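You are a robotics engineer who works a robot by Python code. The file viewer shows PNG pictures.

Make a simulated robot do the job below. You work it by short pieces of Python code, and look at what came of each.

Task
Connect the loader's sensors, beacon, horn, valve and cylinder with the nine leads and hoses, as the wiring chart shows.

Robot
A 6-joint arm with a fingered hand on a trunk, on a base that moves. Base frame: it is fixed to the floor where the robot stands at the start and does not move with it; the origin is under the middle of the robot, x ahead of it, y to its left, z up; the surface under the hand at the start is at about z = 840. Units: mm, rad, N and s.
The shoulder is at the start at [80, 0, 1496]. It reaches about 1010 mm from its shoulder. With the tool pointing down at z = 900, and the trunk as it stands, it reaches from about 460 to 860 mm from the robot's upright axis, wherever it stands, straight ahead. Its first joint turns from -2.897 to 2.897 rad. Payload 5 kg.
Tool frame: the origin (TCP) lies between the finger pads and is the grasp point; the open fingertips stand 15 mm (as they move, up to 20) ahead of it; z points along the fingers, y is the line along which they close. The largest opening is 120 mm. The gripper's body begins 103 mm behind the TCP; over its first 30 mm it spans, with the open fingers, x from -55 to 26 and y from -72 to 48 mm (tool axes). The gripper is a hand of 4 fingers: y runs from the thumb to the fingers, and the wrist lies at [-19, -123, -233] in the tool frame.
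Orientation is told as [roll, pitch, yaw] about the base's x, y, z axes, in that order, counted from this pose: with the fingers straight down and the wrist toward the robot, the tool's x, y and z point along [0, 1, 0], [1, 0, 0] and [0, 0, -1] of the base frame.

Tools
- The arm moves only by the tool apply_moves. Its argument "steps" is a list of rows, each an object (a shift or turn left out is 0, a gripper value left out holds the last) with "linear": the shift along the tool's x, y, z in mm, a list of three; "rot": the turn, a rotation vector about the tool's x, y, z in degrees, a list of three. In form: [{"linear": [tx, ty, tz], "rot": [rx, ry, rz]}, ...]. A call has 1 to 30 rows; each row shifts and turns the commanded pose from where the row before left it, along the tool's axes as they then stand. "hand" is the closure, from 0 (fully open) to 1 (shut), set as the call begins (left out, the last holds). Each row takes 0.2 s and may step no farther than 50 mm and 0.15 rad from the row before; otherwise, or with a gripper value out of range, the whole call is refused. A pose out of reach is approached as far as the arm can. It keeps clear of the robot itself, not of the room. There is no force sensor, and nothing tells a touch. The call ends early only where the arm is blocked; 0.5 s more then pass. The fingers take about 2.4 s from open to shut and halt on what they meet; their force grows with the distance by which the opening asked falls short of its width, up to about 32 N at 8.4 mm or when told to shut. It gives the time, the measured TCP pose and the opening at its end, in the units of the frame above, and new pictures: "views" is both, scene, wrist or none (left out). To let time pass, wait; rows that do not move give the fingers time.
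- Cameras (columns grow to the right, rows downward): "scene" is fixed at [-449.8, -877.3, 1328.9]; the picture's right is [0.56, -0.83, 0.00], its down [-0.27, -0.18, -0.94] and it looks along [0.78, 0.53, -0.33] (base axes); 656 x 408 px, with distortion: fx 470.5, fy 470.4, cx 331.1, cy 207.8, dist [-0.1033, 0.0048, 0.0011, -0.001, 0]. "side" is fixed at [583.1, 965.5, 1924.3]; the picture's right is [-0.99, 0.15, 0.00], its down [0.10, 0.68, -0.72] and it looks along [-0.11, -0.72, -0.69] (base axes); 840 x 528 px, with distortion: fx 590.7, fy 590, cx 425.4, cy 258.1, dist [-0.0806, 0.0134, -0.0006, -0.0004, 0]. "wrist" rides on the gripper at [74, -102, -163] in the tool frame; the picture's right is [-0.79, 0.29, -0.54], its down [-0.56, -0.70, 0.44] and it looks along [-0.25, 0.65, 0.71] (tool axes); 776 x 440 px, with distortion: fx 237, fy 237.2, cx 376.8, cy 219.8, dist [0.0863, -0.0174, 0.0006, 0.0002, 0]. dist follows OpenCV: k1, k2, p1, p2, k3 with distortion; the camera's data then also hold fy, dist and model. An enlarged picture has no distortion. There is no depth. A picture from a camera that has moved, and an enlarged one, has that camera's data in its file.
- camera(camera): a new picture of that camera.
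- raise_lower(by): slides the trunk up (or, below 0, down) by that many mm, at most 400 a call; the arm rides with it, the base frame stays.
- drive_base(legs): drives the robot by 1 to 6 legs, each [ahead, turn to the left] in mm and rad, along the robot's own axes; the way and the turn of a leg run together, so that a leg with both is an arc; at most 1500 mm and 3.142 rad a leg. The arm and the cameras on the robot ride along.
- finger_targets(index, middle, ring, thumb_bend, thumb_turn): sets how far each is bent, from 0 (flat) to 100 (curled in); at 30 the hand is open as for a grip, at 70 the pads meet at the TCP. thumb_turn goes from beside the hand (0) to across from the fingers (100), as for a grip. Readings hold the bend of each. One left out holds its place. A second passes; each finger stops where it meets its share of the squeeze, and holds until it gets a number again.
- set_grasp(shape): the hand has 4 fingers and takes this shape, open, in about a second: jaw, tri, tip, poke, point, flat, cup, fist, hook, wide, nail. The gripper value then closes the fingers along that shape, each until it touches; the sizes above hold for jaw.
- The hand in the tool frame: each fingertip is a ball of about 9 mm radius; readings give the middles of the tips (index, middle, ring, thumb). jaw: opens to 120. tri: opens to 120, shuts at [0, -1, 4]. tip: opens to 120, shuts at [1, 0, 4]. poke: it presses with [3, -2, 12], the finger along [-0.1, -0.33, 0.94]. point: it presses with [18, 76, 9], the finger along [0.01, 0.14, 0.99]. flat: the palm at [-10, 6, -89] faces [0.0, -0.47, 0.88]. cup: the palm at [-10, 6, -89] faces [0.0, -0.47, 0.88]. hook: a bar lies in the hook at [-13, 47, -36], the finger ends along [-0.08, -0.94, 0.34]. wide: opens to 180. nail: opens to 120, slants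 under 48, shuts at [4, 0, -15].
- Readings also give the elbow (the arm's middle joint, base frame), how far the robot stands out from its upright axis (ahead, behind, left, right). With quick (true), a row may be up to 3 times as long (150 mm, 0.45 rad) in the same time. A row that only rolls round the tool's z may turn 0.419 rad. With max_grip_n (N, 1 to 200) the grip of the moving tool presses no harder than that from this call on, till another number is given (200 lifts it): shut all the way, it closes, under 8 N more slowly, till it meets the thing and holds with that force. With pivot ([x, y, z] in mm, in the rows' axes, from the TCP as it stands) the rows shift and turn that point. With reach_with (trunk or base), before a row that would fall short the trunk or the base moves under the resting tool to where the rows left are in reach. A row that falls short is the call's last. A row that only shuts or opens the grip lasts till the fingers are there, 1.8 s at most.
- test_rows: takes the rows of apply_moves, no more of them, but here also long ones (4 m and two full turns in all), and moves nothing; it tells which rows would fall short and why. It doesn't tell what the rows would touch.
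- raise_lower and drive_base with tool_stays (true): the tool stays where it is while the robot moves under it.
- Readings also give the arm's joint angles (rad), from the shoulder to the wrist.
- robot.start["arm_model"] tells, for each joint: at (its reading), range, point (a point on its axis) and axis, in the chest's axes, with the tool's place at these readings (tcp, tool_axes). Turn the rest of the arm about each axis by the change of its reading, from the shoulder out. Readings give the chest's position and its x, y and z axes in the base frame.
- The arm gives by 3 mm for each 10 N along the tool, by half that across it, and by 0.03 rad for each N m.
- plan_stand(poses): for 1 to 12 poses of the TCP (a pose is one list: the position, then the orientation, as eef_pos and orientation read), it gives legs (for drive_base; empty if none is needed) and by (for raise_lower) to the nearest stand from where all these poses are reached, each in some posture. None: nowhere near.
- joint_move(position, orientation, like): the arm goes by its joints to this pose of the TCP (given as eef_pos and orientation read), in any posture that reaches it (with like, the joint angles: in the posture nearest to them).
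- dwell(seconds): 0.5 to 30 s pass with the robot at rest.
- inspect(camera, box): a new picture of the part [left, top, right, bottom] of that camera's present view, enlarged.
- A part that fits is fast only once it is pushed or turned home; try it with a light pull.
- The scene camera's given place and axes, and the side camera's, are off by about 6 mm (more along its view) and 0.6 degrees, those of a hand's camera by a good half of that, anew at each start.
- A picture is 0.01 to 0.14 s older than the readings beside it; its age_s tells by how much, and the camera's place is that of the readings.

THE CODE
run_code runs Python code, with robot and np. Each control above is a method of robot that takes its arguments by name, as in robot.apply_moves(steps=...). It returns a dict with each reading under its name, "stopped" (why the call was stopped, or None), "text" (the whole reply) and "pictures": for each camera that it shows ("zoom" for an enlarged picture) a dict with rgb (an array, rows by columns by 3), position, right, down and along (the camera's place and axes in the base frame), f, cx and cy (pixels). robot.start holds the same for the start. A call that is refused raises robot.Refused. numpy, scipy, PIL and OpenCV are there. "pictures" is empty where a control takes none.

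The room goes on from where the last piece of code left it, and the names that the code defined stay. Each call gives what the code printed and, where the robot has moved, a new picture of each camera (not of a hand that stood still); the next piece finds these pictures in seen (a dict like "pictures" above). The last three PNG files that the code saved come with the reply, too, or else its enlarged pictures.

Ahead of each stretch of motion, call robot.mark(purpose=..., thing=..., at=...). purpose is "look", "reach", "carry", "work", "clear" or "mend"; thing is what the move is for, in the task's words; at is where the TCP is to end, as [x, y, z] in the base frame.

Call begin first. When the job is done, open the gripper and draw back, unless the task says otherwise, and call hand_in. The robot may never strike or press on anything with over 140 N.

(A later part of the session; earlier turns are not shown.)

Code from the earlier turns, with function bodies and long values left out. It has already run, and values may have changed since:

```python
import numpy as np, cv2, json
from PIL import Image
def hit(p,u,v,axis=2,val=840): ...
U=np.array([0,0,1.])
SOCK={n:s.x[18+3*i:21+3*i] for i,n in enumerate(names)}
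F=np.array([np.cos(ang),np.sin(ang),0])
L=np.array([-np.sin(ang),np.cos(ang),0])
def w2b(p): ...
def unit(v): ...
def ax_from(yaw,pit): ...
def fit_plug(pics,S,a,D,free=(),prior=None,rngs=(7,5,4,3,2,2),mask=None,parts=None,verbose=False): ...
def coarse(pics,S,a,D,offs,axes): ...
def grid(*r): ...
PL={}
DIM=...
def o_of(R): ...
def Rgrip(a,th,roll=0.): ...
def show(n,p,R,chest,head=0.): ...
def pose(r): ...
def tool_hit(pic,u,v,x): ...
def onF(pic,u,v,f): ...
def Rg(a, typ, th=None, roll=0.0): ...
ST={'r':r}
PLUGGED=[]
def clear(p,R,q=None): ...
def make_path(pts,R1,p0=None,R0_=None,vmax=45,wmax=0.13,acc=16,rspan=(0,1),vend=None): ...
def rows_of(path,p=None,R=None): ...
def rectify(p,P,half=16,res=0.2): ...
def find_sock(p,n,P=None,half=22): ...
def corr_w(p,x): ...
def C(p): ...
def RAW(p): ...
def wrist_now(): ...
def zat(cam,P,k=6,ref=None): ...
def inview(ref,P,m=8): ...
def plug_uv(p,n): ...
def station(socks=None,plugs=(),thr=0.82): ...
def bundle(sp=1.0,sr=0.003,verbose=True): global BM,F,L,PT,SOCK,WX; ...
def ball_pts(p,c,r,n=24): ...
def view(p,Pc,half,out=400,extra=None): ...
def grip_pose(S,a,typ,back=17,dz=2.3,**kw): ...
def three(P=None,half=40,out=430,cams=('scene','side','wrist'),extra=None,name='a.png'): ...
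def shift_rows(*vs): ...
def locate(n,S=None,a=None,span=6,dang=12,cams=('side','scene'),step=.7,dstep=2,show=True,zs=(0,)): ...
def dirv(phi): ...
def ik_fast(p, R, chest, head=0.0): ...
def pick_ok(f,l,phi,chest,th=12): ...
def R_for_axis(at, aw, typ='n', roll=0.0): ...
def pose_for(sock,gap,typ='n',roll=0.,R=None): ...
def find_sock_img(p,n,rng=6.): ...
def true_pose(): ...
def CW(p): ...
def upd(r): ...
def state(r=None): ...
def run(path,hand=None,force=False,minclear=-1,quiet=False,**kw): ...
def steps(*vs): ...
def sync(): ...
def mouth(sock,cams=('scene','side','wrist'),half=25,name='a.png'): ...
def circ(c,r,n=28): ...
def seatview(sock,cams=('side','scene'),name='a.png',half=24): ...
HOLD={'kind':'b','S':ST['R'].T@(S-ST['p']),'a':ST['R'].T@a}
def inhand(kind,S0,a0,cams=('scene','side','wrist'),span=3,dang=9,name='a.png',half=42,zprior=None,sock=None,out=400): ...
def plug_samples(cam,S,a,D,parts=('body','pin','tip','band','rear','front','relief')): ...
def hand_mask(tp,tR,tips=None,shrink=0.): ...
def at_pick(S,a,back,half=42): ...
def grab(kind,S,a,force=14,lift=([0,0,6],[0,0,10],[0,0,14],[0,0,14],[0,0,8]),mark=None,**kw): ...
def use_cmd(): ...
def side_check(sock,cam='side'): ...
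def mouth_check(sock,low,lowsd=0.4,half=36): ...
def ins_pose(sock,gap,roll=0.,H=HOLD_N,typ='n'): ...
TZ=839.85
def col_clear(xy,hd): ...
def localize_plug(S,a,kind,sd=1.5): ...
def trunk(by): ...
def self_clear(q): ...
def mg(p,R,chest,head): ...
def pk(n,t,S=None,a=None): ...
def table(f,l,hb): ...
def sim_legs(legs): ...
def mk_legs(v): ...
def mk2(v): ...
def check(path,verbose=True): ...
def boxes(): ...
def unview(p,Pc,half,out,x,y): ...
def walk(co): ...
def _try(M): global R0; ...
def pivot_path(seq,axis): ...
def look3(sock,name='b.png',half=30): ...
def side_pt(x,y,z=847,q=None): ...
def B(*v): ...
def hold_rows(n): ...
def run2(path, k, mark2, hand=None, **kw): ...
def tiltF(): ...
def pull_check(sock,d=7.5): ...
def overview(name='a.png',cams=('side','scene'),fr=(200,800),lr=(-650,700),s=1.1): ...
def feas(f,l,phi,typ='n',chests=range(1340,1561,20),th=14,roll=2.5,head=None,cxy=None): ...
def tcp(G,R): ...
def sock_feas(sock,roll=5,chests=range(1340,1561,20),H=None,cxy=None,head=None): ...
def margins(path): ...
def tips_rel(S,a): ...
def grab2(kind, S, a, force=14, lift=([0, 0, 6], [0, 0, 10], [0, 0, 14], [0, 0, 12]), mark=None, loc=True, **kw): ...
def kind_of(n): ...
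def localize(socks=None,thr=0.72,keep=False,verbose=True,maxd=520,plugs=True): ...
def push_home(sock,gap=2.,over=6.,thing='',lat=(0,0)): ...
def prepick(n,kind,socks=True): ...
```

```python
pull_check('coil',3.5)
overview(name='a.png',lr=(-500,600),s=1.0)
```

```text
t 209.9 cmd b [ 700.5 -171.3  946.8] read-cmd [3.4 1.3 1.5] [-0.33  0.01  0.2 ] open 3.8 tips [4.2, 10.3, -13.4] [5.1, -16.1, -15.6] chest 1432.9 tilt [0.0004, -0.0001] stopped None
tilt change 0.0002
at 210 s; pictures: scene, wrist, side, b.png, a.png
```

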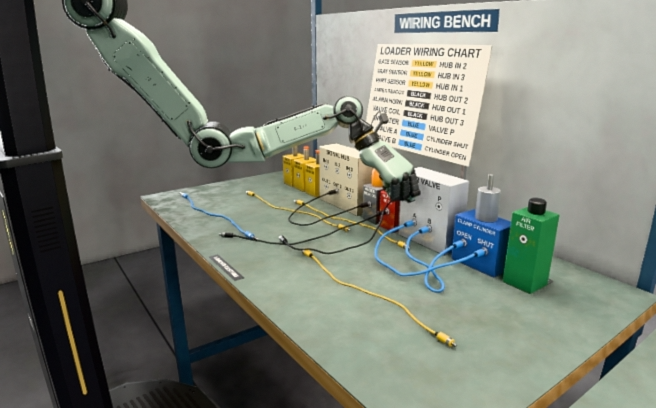

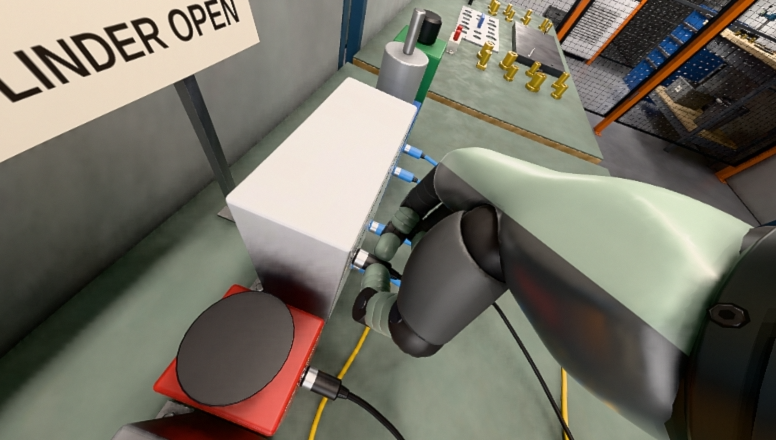

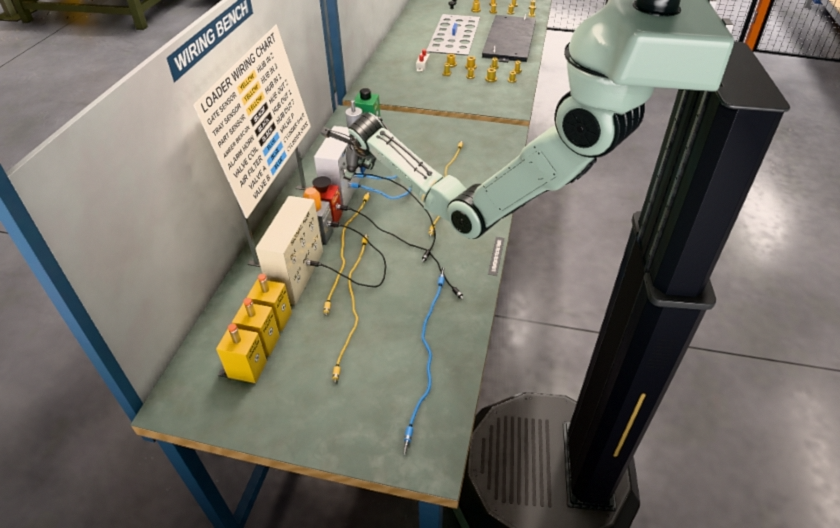

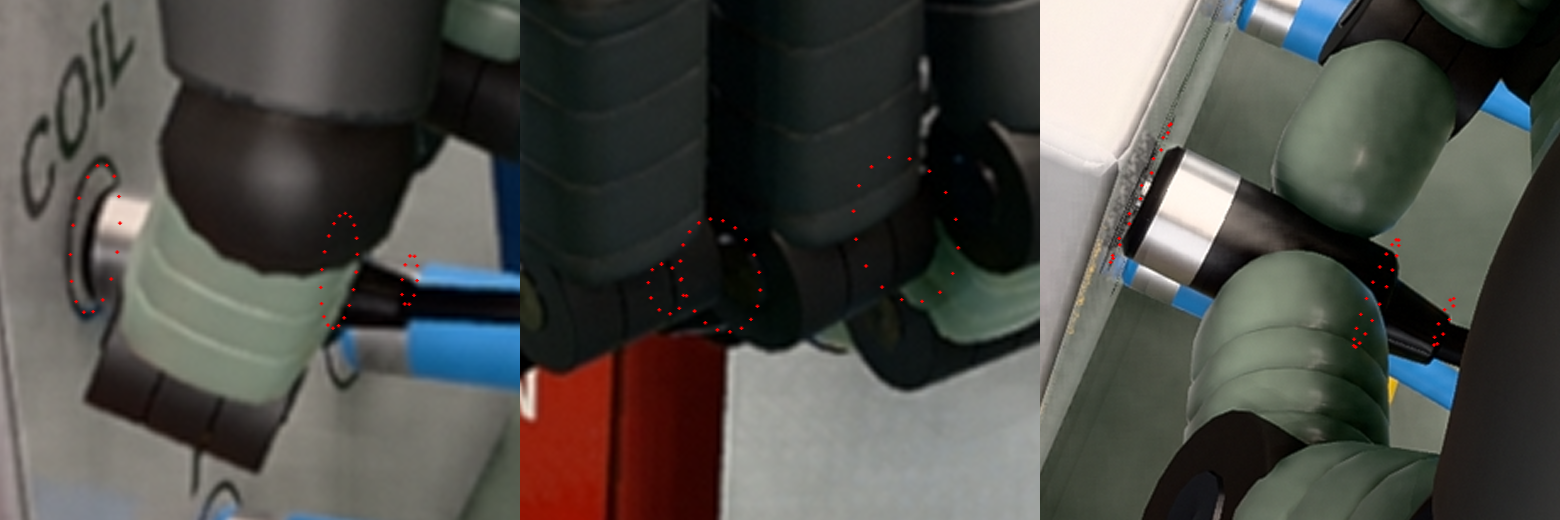

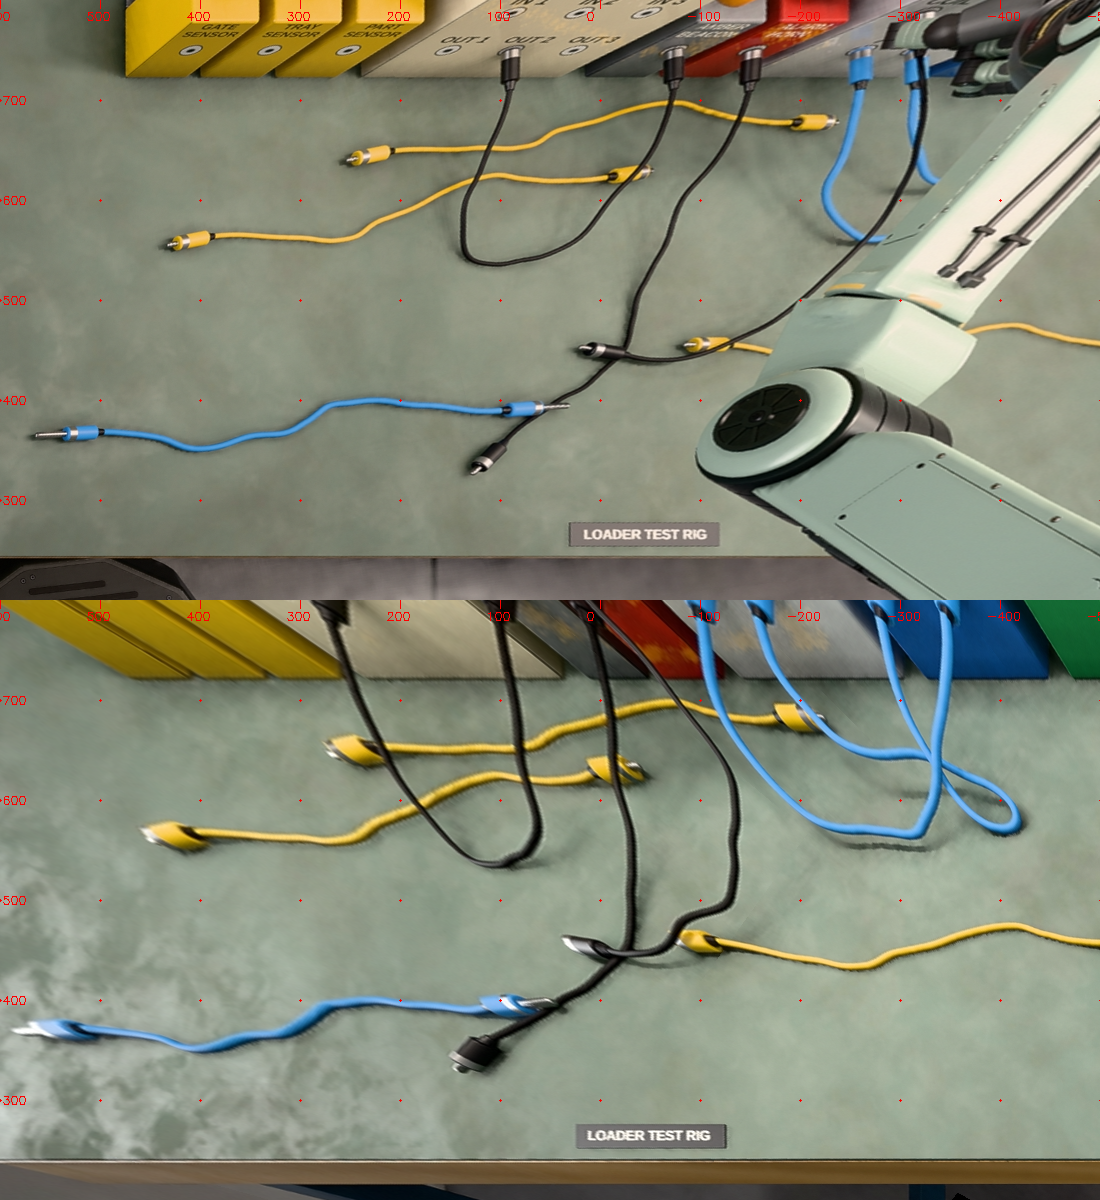

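```python
PLUGGED.append('coil')
def locate3(n,S,a,span=7,dang=14,dp=(-12,-6,0,6,12),zs=(-1,1,3,5,7),cams=('side','scene'),half=50):
    D=DIM[n[0].lower()]; pics=[C(zat(c,S)) for c in cams]; y0=np.arctan2(a[1],a[0]); g=np.arange(-span,span+.01,1.0)
    sc,S1,a1=coarse(pics,S,a,D,grid(g,g,np.array(zs,float)),[ax_from(y0+d,np.radians(e)) for d in np.radians(np.arange(-dang,dang+.1,3.5)) for e in dp])
    S2,a2,d,info=fit_plug(pics,S1,a1,D,rngs=(3,2,2))
    print(n,'score',round(float(sc),2),'S',w2b(S2).round(1),'dir %.1f pitch %.1f'%(np.degrees(np.arctan2(a2@L,a2@F)),np.degrees(np.arcsin(a2[2]))),'rms',info['rms'].round(2),info['n'])
    PL[n]=(S2,a2)
    Image.fromarray(np.hstack([view(p,S2-a2*15,half,500,plug_samples(p,S2,a2,D)[0][::2]) for p in pics])).save('loc.png')
    return PL[n]
S_,a_=locate3('K3L',B(451,12,847),dirv(78))
```

```text
K3L score 6.27 S [450.5  15.5 847. ] dir 79.7 pitch -2.4 rms 0.61 [52, 58]
at 210 s; pictures: loc.png
```

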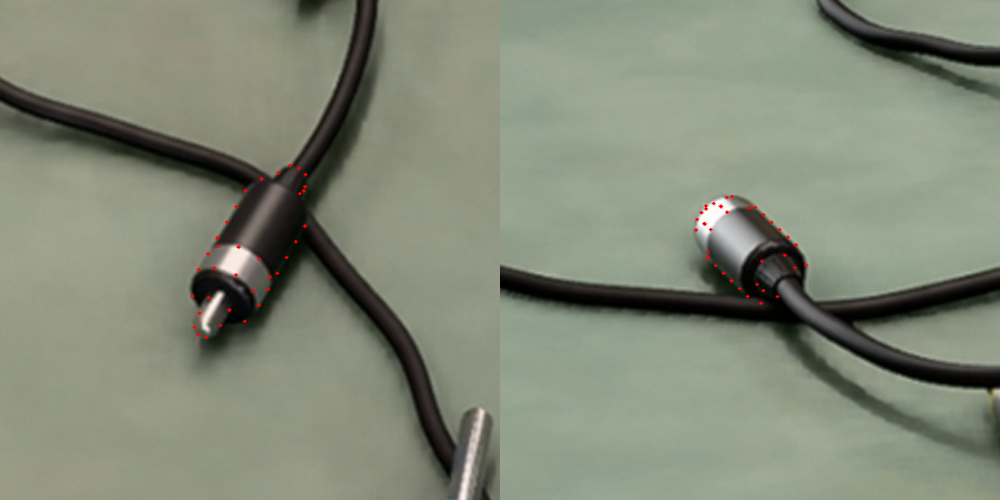

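```python
q=C(zat('side',S_)); Pc=S_-a_*15
for x_,y_ in ((60,103),(150,138),(215,158),(255,180),(312,232),(340,265),(375,305),(402,342),(420,390),(440,445)):
    c1=hit(q,*unview(q,Pc,50,500,x_,y_),2,TZ+2.5); print(w2b(c1).round(0),'back,left',round(float((S_-c1)@a_),1),round(float((c1-S_)@np.cross(U,a_)),1))
print(feas(450,15,80,chests=range(1400,1500,20)))
```

```text
[497. -39. 842.] back,left 45.3 -55.3
[476. -33. 842.] back,left 42.7 -34.1
[462. -30. 842.] back,left 42.3 -19.5
[453. -25. 842.] back,left 39.4 -9.5
[438. -13. 842.] back,left 29.7 7.1
[431.  -4. 842.] back,left 22.9 16.0
[421.   5. 842.] back,left 14.9 26.9
[414.  15. 842.] back,left 7.2 35.8
[408.  27. 842.] back,left -4.0 44.3
[401.  41. 842.] back,left -16.7 53.6
1400:0.54 1420:0.59 1440:0.64 1460:0.69 1480:0.73
at 210 s; pictures: 891_zoom.png
```

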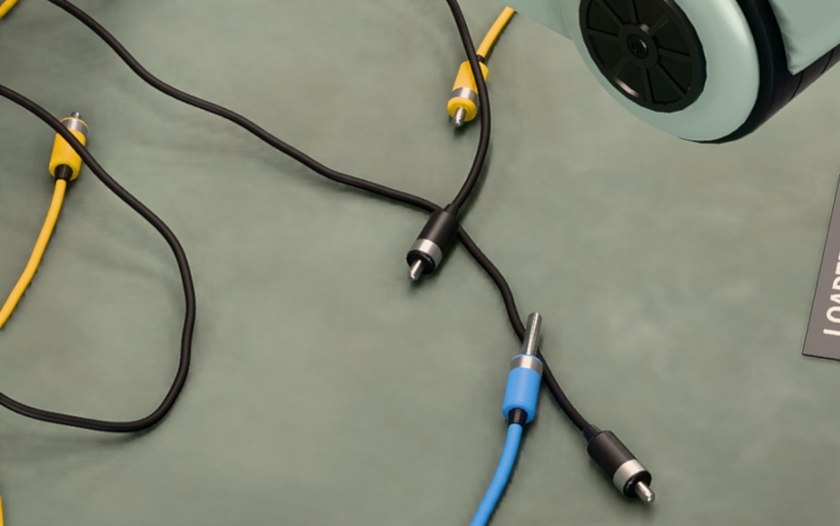

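```python
S_=np.array([S_[0],S_[1],TZ+7]); a_=unit(a_*[1,1,0]); PL['K3L']=(S_,a_)
def gpose(S,a,back=19.5,dz=3.2,th=15,roll=3,side=0.):
    gp,gR=grip_pose(S,a,'n',back=back,dz=dz,th=th,roll=roll); return gp+np.cross(U,a)*side,gR
gp,gR=gpose(S_,a_,18.5,3.6,16,0.5,-2.5); gb=w2b(gp)
def leave_and_go(sock,via,gp,gR,thing,rspan=(0.1,0.9),up=20,k=5,first=(-6,0,16),hand=0.81,test=False,**kw):
    path=hold_rows(2)+make_path([ST['p']+B(*first)]+via+[gp+U*(up+30),gp+U*up],gR,rspan=rspan,vend=10,**kw)
    ok,w=check(path)
    if test: print(margins(path)); return path
    assert ok and w[0][0]>-3
    robot.mark(purpose='clear',thing='plug seated in '+sock,at=path[k-1][0].tolist())
    run(path[:k],hand=hand,max_grip_n=14,quiet=True,minclear=-3)
    robot.mark(purpose='reach',thing=thing,at=gp.tolist())
    run(path[k:],hand=0.79,quiet=True,minclear=-3)
leave_and_go('VALVE COIL',[B(660,-150,990),B(540,-60,975)],gp,gR,'free plug of the black coil lead')
prepick('K3L','k')
```

```text
18 rows; ik True margin 0.44 maxdq 0.17 self 78 clear [(0.7, 'plug_coil', 'mDIP'), (13.1, 'valve', 'iDIP'), (21.3, 'table', 'itip'), (27.3, 'bh', 'tIP')] qend [ 1.03 -0.08  1.91  0.61 -1.47 -0.6 ]
t 212.3 cmd b [ 653.4 -145.5  989.9] read-cmd [3.9 0.2 2.1] [-0.1  -0.14  0.16] open 23.2 tips [4.0, 20.7, -15.1] [2.8, -21.5, -16.4] chest 1432.9 tilt [0.0005, -0.0005] stopped None
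t 215.3 cmd b [451.5  -3.  854.4] read-cmd [ 0.1 -1.5  0.8] [ 0.03 -0.08 -0.09] open 24.6 tips [3.8, 22.0, -14.9] [2.6, -23.0, -16.4] chest 1432.1 tilt [0.0, 0.0] stopped None
loc dev b [ 0.08 -0.25 -0.43] [-0.04  0.01  0.02] {'out1': (0.91, 0.1), 'out3': (0.91, 0.1), 'P': (0.93, 0.1)} plugs {} missed []
plug by wrist off [-0.15  0.33 -0.08] dir 78.6 rms 0.69 [43]
true-cmd [ 0.22 -0.11  0.33]
tips rel plug (back,left,up): [[18.6, -26.3, 23.4], [20.2, 18.7, 24.1]]
at 215 s; pictures: scene, wrist, side, a.png
```

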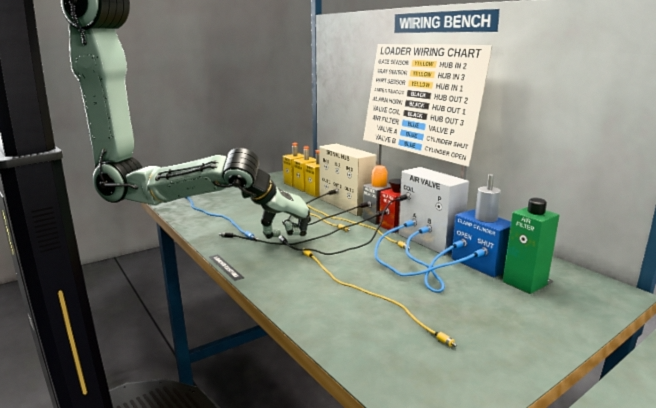

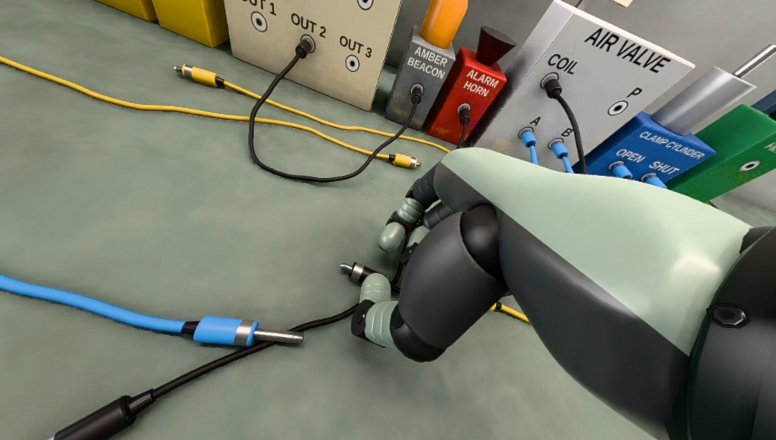

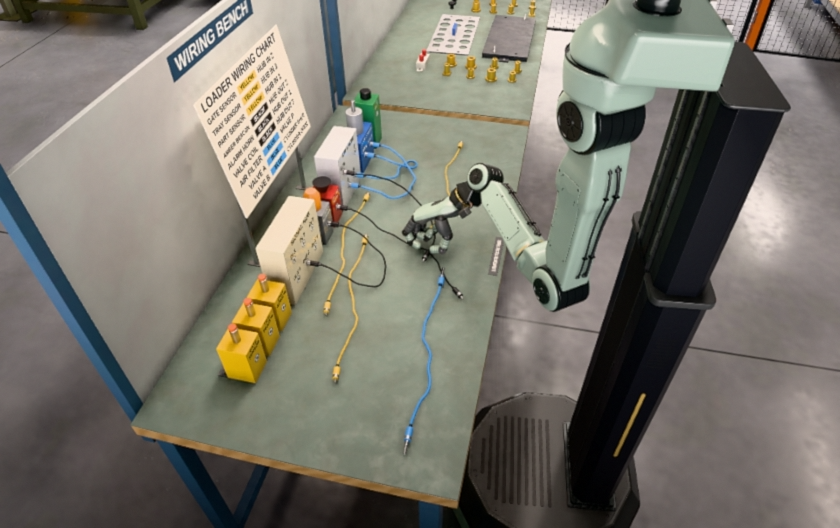

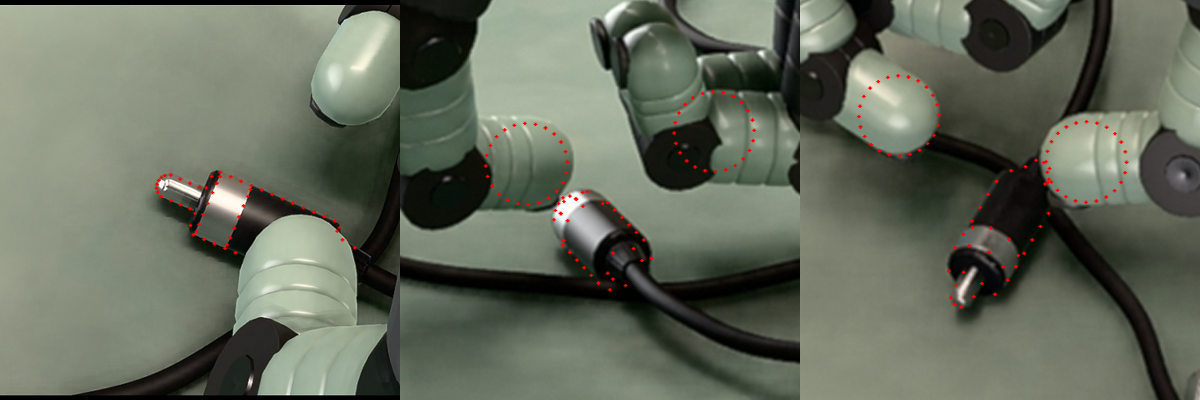

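```python
sync()
gp,gR=gpose(S_,a_,17.6,3.6,16,0.5,-2.0)
run(make_path([gp+U*8,gp],gR,acc=10,vend=6),minclear=-3,quiet=True)
ok=grab2('k',S_,a_,14,mark=dict(purpose='carry',thing='black coil lead plug to HUB OUT 3',at=(SOCK['out3']-F*20).tolist()),zprior=(3.6,1.2))
```

```text
true-cmd [ 0.22 -0.11  0.33] [ 0.15 -0.07 -0.07]
t 216.4 cmd b [451.1  -2.  834.4] read-cmd [ 0.5 -0.9  2.6] [-0.17  0.13  0.25] open 25.2 tips [3.8, 22.0, -14.9] [2.4, -21.6, -17.7] chest 1431.8 tilt [-0.0004, 0.0004] stopped None
t 218.9 cmd b [451.1  -2.  834.4] read-cmd [ 1.6 -0.8  3. ] [-0.17  0.13  0.25] open 2.0 tips [7.0, 7.6, -14.7] [3.3, -18.9, -16.8] chest 1431.7 tilt [-0.0004, 0.0003] stopped None
t 220.2 cmd b [451.1  -2.  876.4] read-cmd [ 0.7 -0.6  1.4] [-0.23  0.08  0.14] open 2.1 tips [5.0, 6.6, -14.1] [3.2, -18.5, -15.2] chest 1432.2 tilt [-0.0001, 0.0] stopped None
loc dev b [0.43 0.04 0.68] [ 0.   -0.03 -0.  ] {'in3': (0.94, 0.1), 'out1': (0.91, 0.0), 'out3': (0.91, 0.1)} plugs {} missed []
in hand: back 20.5 low 5.69 y -5.98 theta 13.7 yaw -3.8 rms 0.65 ['scene', 'side', 'wrist'] [14, 43, 46] sd [0.05 0.06 0.11] [0.22 0.3 ]
at 220 s; pictures: scene, wrist, side, a.png
```

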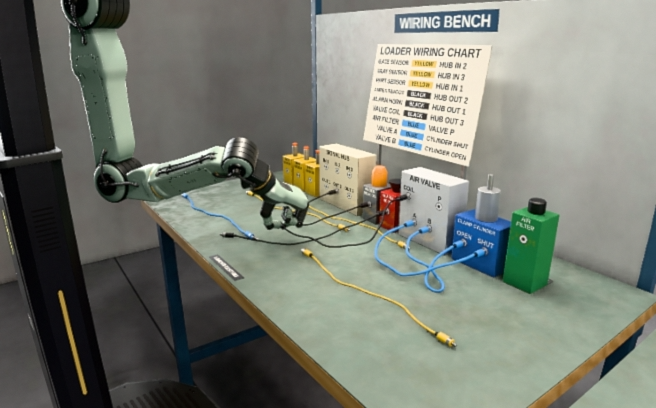

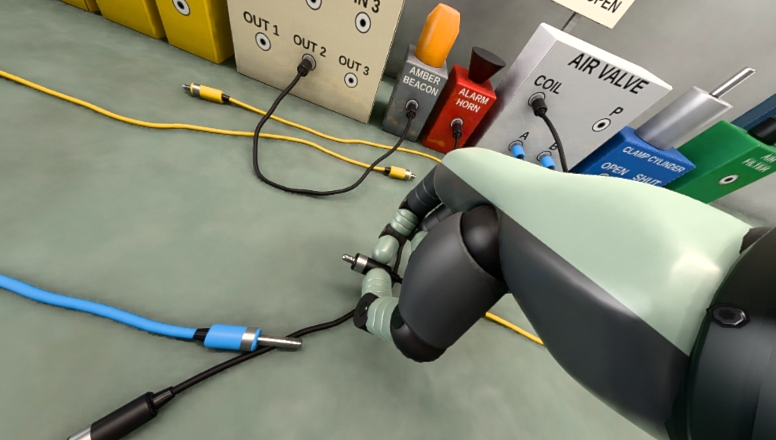

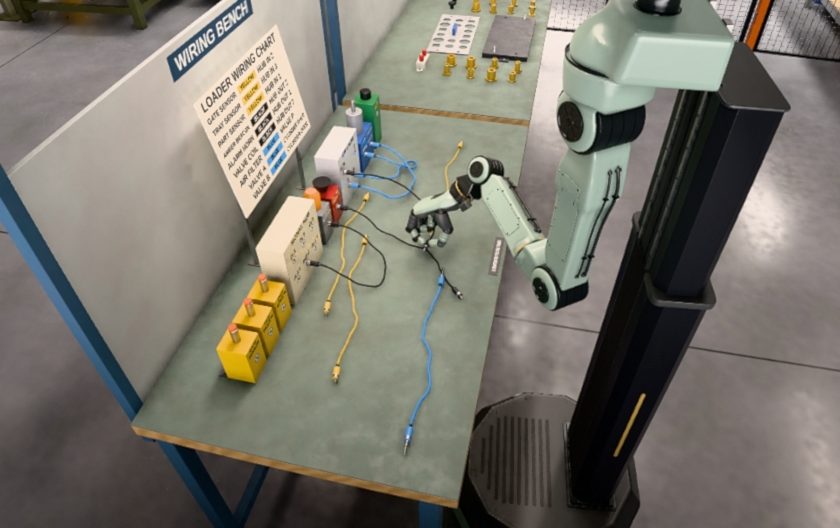

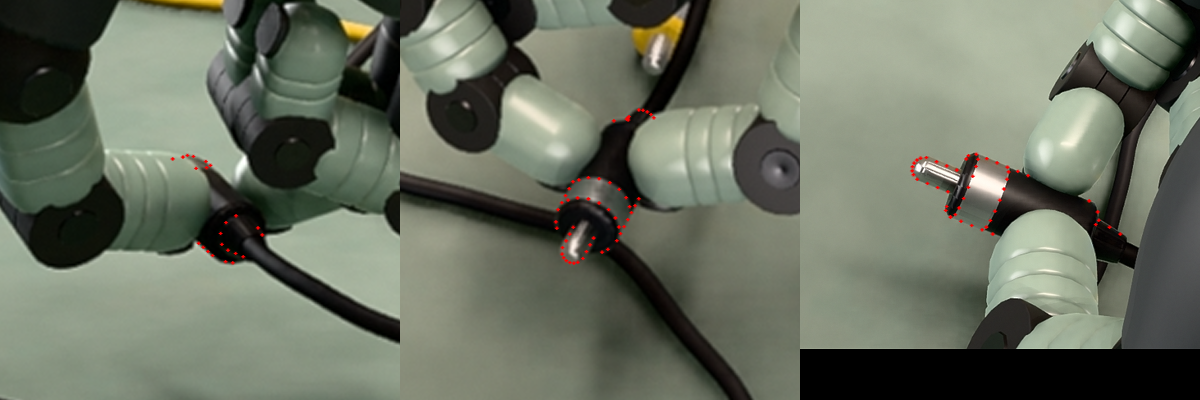

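```python
sync()
for roll in (8,12,16,20):
    p1,R1=pose_for('out3',-10,'n',roll); print(roll,round(mg(p1,R1,ST['chest'],ST['head']),2),clear(p1,R1)[:4])
p_,R_=pose_for('out3',24,'n',15)
path=make_path([B(490,22,903),B(570,62,925),p_-F*22+U*8,p_],R_,rspan=(0.,0.85),vend=8,vmax=35)
run(path,max_grip_n=20)
St_,at_=mouth_check('out3',5.6,lowsd=0.6)
```

```text
true-cmd [-0.02 -0.41  0.4 ] [-0.19  0.1   0.27]
8 0.4 [(4.4, 'plug_out2', 'tIP'), (10.0, 'hub', 'tIP'), (12.9, 'bh', 'iPIP'), (24.4, 'dome', 'iPIP')]
12 0.39 [(6.9, 'plug_out2', 'tIP'), (10.0, 'hub', 'tIP'), (12.4, 'bh', 'iPIP'), (20.7, 'plug_beacon', 'iPIP')]
16 0.38 [(9.7, 'plug_out2', 'tIP'), (10.0, 'hub', 'tIP'), (12.0, 'bh', 'iPIP'), (16.9, 'plug_beacon', 'iPIP')]
20 0.36 [(10.0, 'hub', 'tIP'), (11.8, 'bh', 'iPIP'), (12.6, 'plug_out2', 'tIP'), (13.6, 'plug_beacon', 'iPIP')]
16 rows; ik True margin 0.27 maxdq 0.19 self 77 clear [(15.0, 'plug_out2', 'tIP'), (24.1, 'plug_beacon', 'iPIP'), (44.0, 'hub', 'tIP'), (46.1, 'table', 'itip')] qend [ 0.25  0.33  1.57 -0.38 -1.67  1.52]
t 223.7 cmd b [668.3  75.8 883.3] read-cmd [0.7 0.9 1.2] [-0.11  0.25  0.33] open 1.5 tips [5.2, 6.8, -13.4] [2.9, -17.7, -16.6] chest 1432.2 tilt [0.0002, -0.0001] stopped None
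loc dev b [-1.2  -0.57 -1.09] [-0.01 -0.04  0.07] {'in2': (0.62, 0.2)} plugs {'out2': (0.74, 0.7), 'beacon': (0.67, 0.1), 'horn': (0.59, 0.33)} missed ['in3', 'out3']
true-cmd [-0.03 -0.83 -0.46]
in hand: back 20.5 low 5.86 y -5.57 theta 13.7 yaw -1.8 rms 0.69 ['wrist'] [46] sd [0.11 0.11 0.47] [0.23 0.6 ]
  tip-socket b [-23.85  -1.85  -1.05] shoulder [-33.65  -1.63  -0.95] axis L -1.3 U -0.6 deg
scene hidden
  side tip-socket [-23.8   -1.63  -1.26] shift [ 0.05  0.23 -0.21] rms 0.34 [19]
at 224 s; pictures: scene, wrist, side, a.png
```

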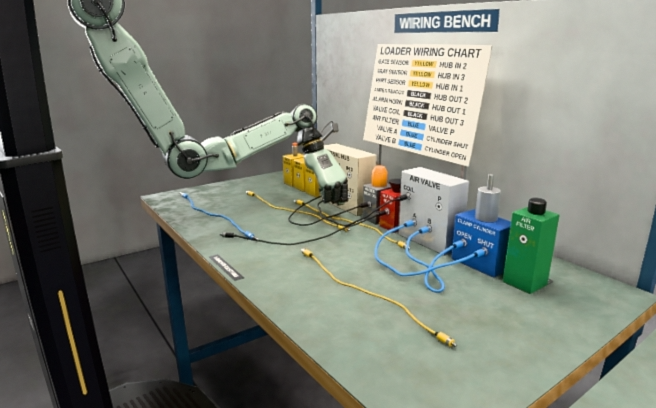

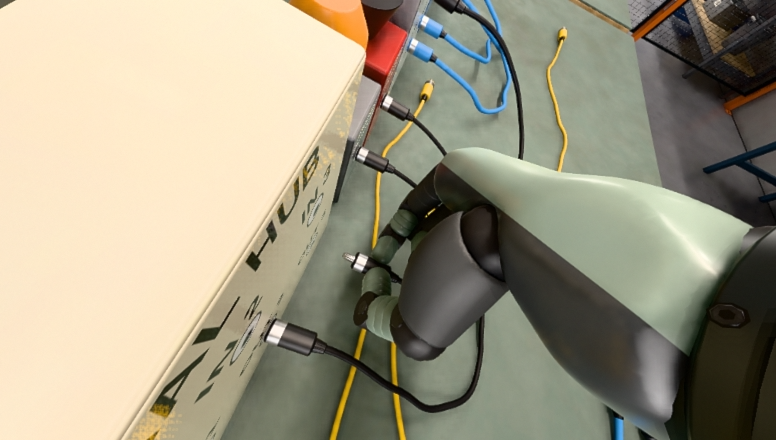

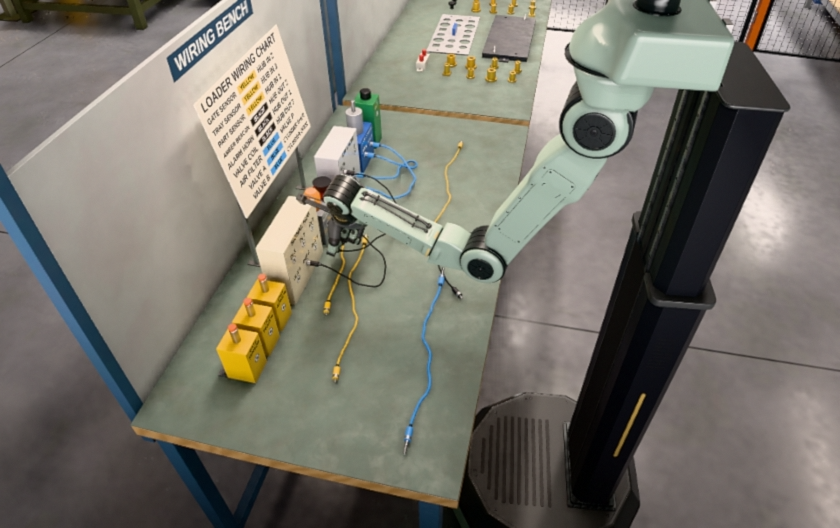

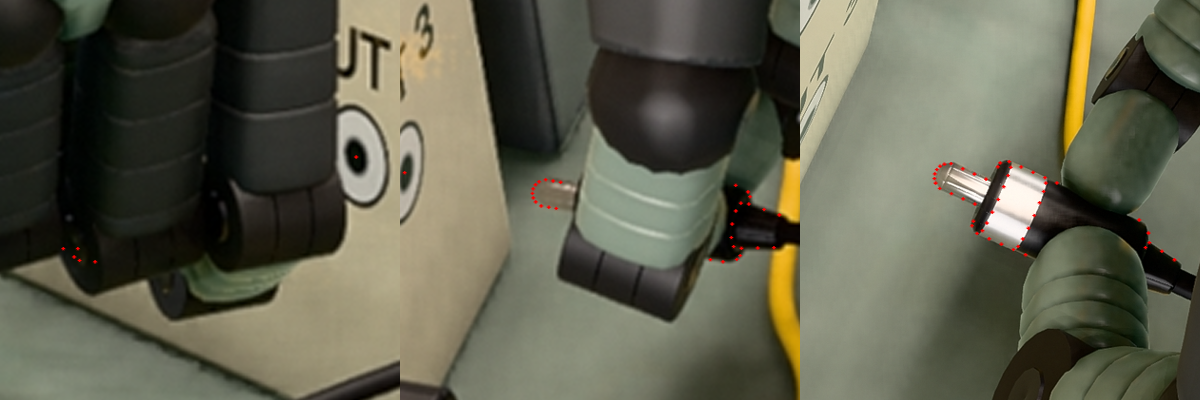

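```python
HOLD['S'],HOLD['a']=St_,at_
sync()
p_,R_=pose_for('out3',2.5,'n',15)
run(make_path([p_-F*8,p_],R_,acc=10,vend=5),quiet=True)
St_,at_=mouth_check('out3',5.8,half=28)
```

```text
true-cmd [-0.03 -0.83 -0.46] [-0.12  0.15  0.59]
t 225.2 cmd b [689.8  76.2 883.5] read-cmd [-0.2  1.7  1.6] [-0.04 -0.14 -0.4 ] open 1.7 tips [5.2, 6.8, -13.4] [2.9, -17.7, -16.6] chest 1432.2 tilt [0.0001, 0.0] stopped None
loc dev b [ 0.3  -1.13  0.53] [-0.03 -0.    0.01] {} plugs {'out2': (0.79, 0.07), 'beacon': (0.51, 0.04), 'horn': (0.6, 0.09)} missed []
true-cmd [1.13 0.72 0.14]
in hand: back 20.5 low 5.74 y -5.89 theta 14.8 yaw -3.5 rms 0.74 ['wrist'] [44] sd [0.1 0.1 0.4] [0.23 0.58]
  tip-socket b [-1.68  1.8   0.07] shoulder [-11.48   1.54   0.16] axis L 1.5 U -0.5 deg
scene hidden
  side tip-socket [-1.59  2.   -0.12] shift [ 0.09  0.3  -0.25] rms 0.57 [25]
at 225 s; pictures: scene, wrist, side, a.png
```

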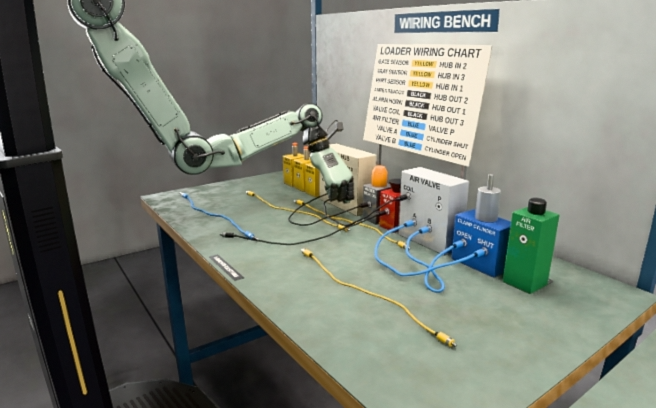

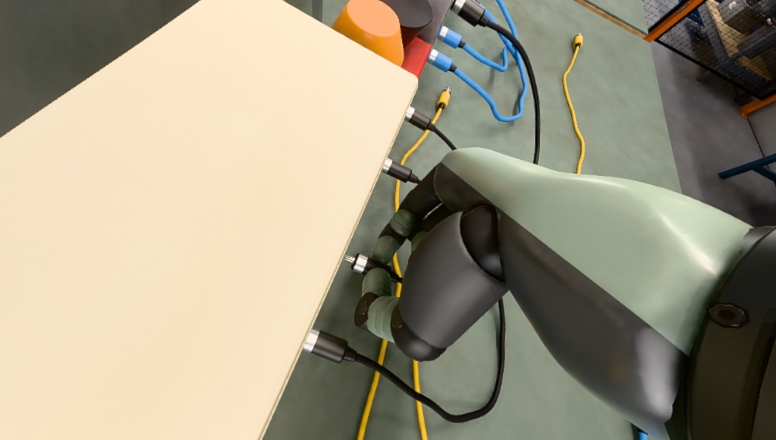

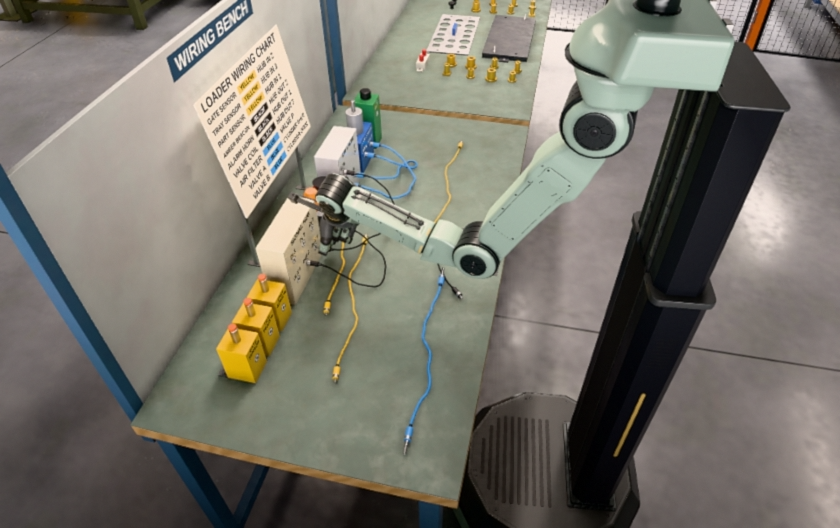

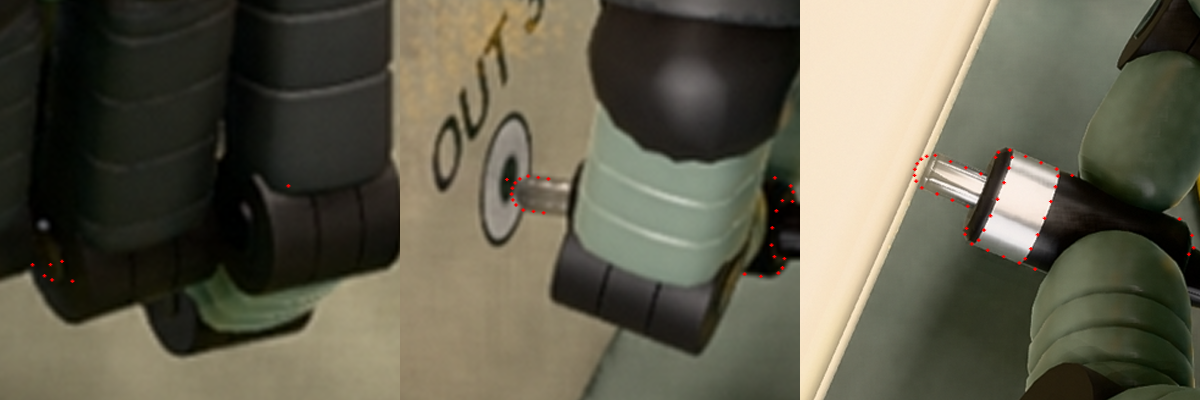

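```python
run(steps([0,-1.8,0]),quiet=True)
push_home('out3',1.6,7.5,'black coil lead plug into HUB OUT 3')
```

```text
t 225.6 cmd b [689.8  74.4 883.5] read-cmd [0.3 2.1 1.3] [-0.04 -0.14 -0.4 ] open 1.7 tips [5.2, 6.8, -13.4] [2.9, -17.7, -16.6] chest 1432.2 tilt [0.0001, 0.0] stopped None
t 226.9 cmd b [695.2  74.4 883.5] read-cmd [0.5 1.7 1.5] [-0.04 -0.14 -0.4 ] open 1.7 tips [5.2, 6.8, -13.4] [2.9, -17.7, -16.6] chest 1432.2 tilt [-0.0002, 0.0] stopped None
tilt change -0.0003 finger change 0.0
t 228.3 cmd b [708.9  74.4 883.5] read-cmd [-2.6  2.7  0.7] [-0.04 -0.14 -0.4 ] open 0.8 tips [6.9, 7.3, -12.9] [1.4, -17.0, -16.7] chest 1430.9 tilt [-0.0008, 0.0002] stopped None
tilt change -0.0009
at 228 s; pictures: scene, wrist, side, b.png
```

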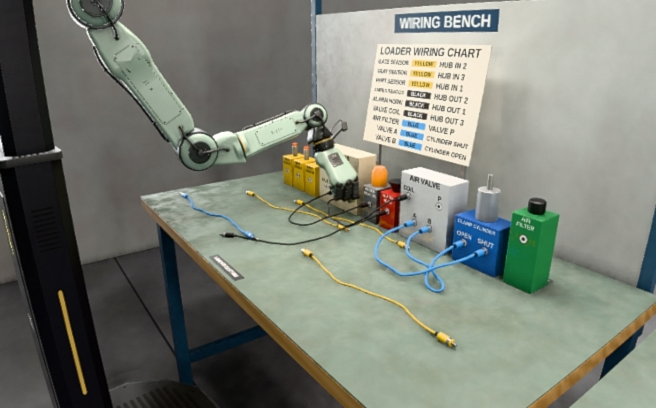

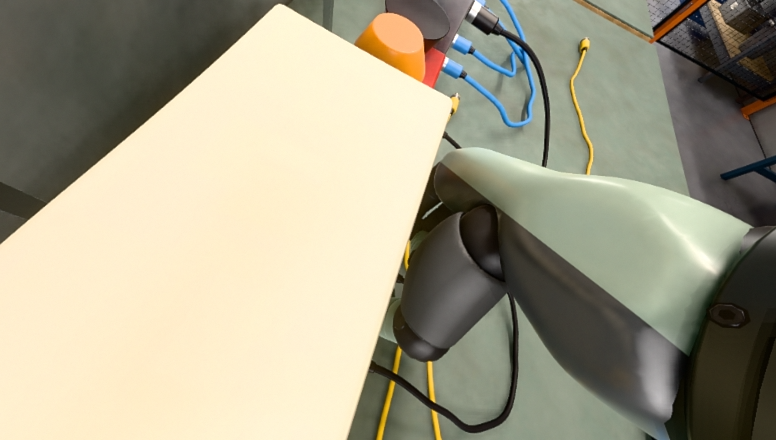

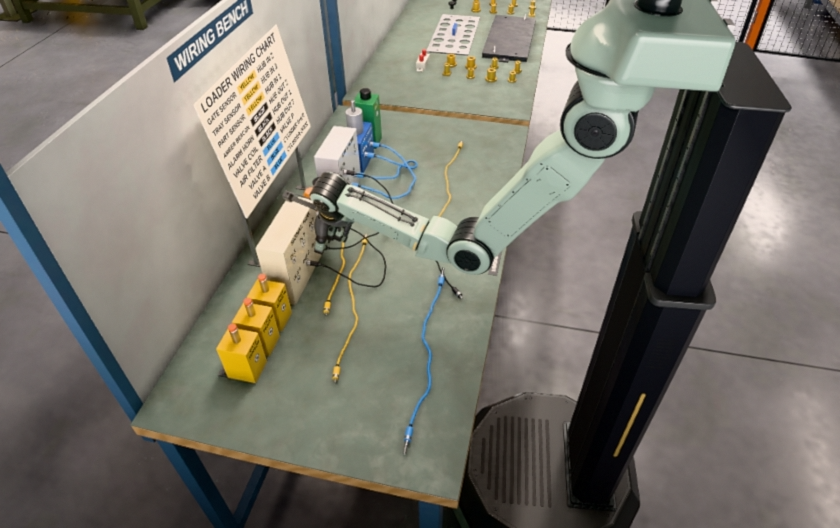

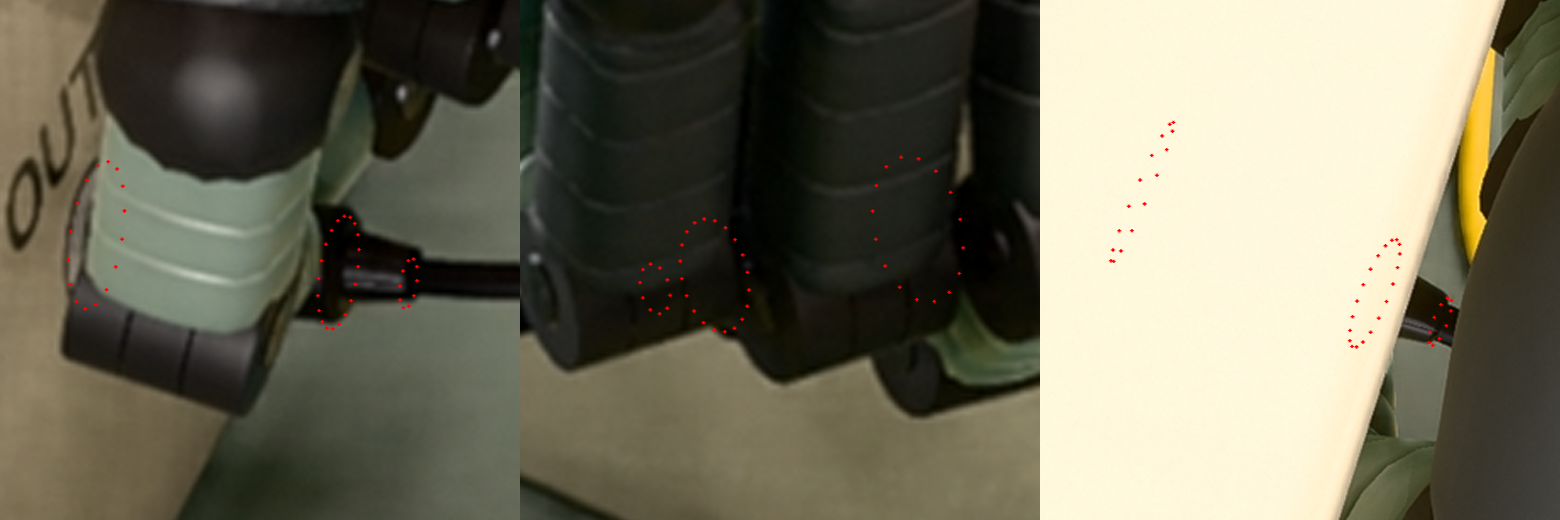

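```python
run(steps([1.3,0.3,-0.3],[1.2,0.2,-0.2]),quiet=True,minclear=-8); tl=tiltF()-ST['t0']; print('tilt change',round(tl,4)); look3('out3',name='a.png')
pull_check('out3',-tl/0.00026+3.0)
```

```text
t 229.0 cmd b [711.4  74.9 883. ] read-cmd [-4.   1.1  1.8] [ 0.02  0.03 -0.48] open 0.7 tips [6.9, 7.3, -12.9] [1.0, -18.2, -16.2] chest 1432.4 tilt [-0.0017, 0.0007] stopped None
tilt change -0.0019
t 230.0 cmd b [701.   74.9 883. ] read-cmd [3.5 3.1 2.8] [ 0.07 -0.2  -0.36] open 0.9 tips [6.9, 7.3, -12.9] [3.8, -18.4, -15.9] chest 1431.5 tilt [0.0003, 0.0] stopped None
tilt change 0.0002
at 230 s; pictures: scene, wrist, side, a.png, b.png
```

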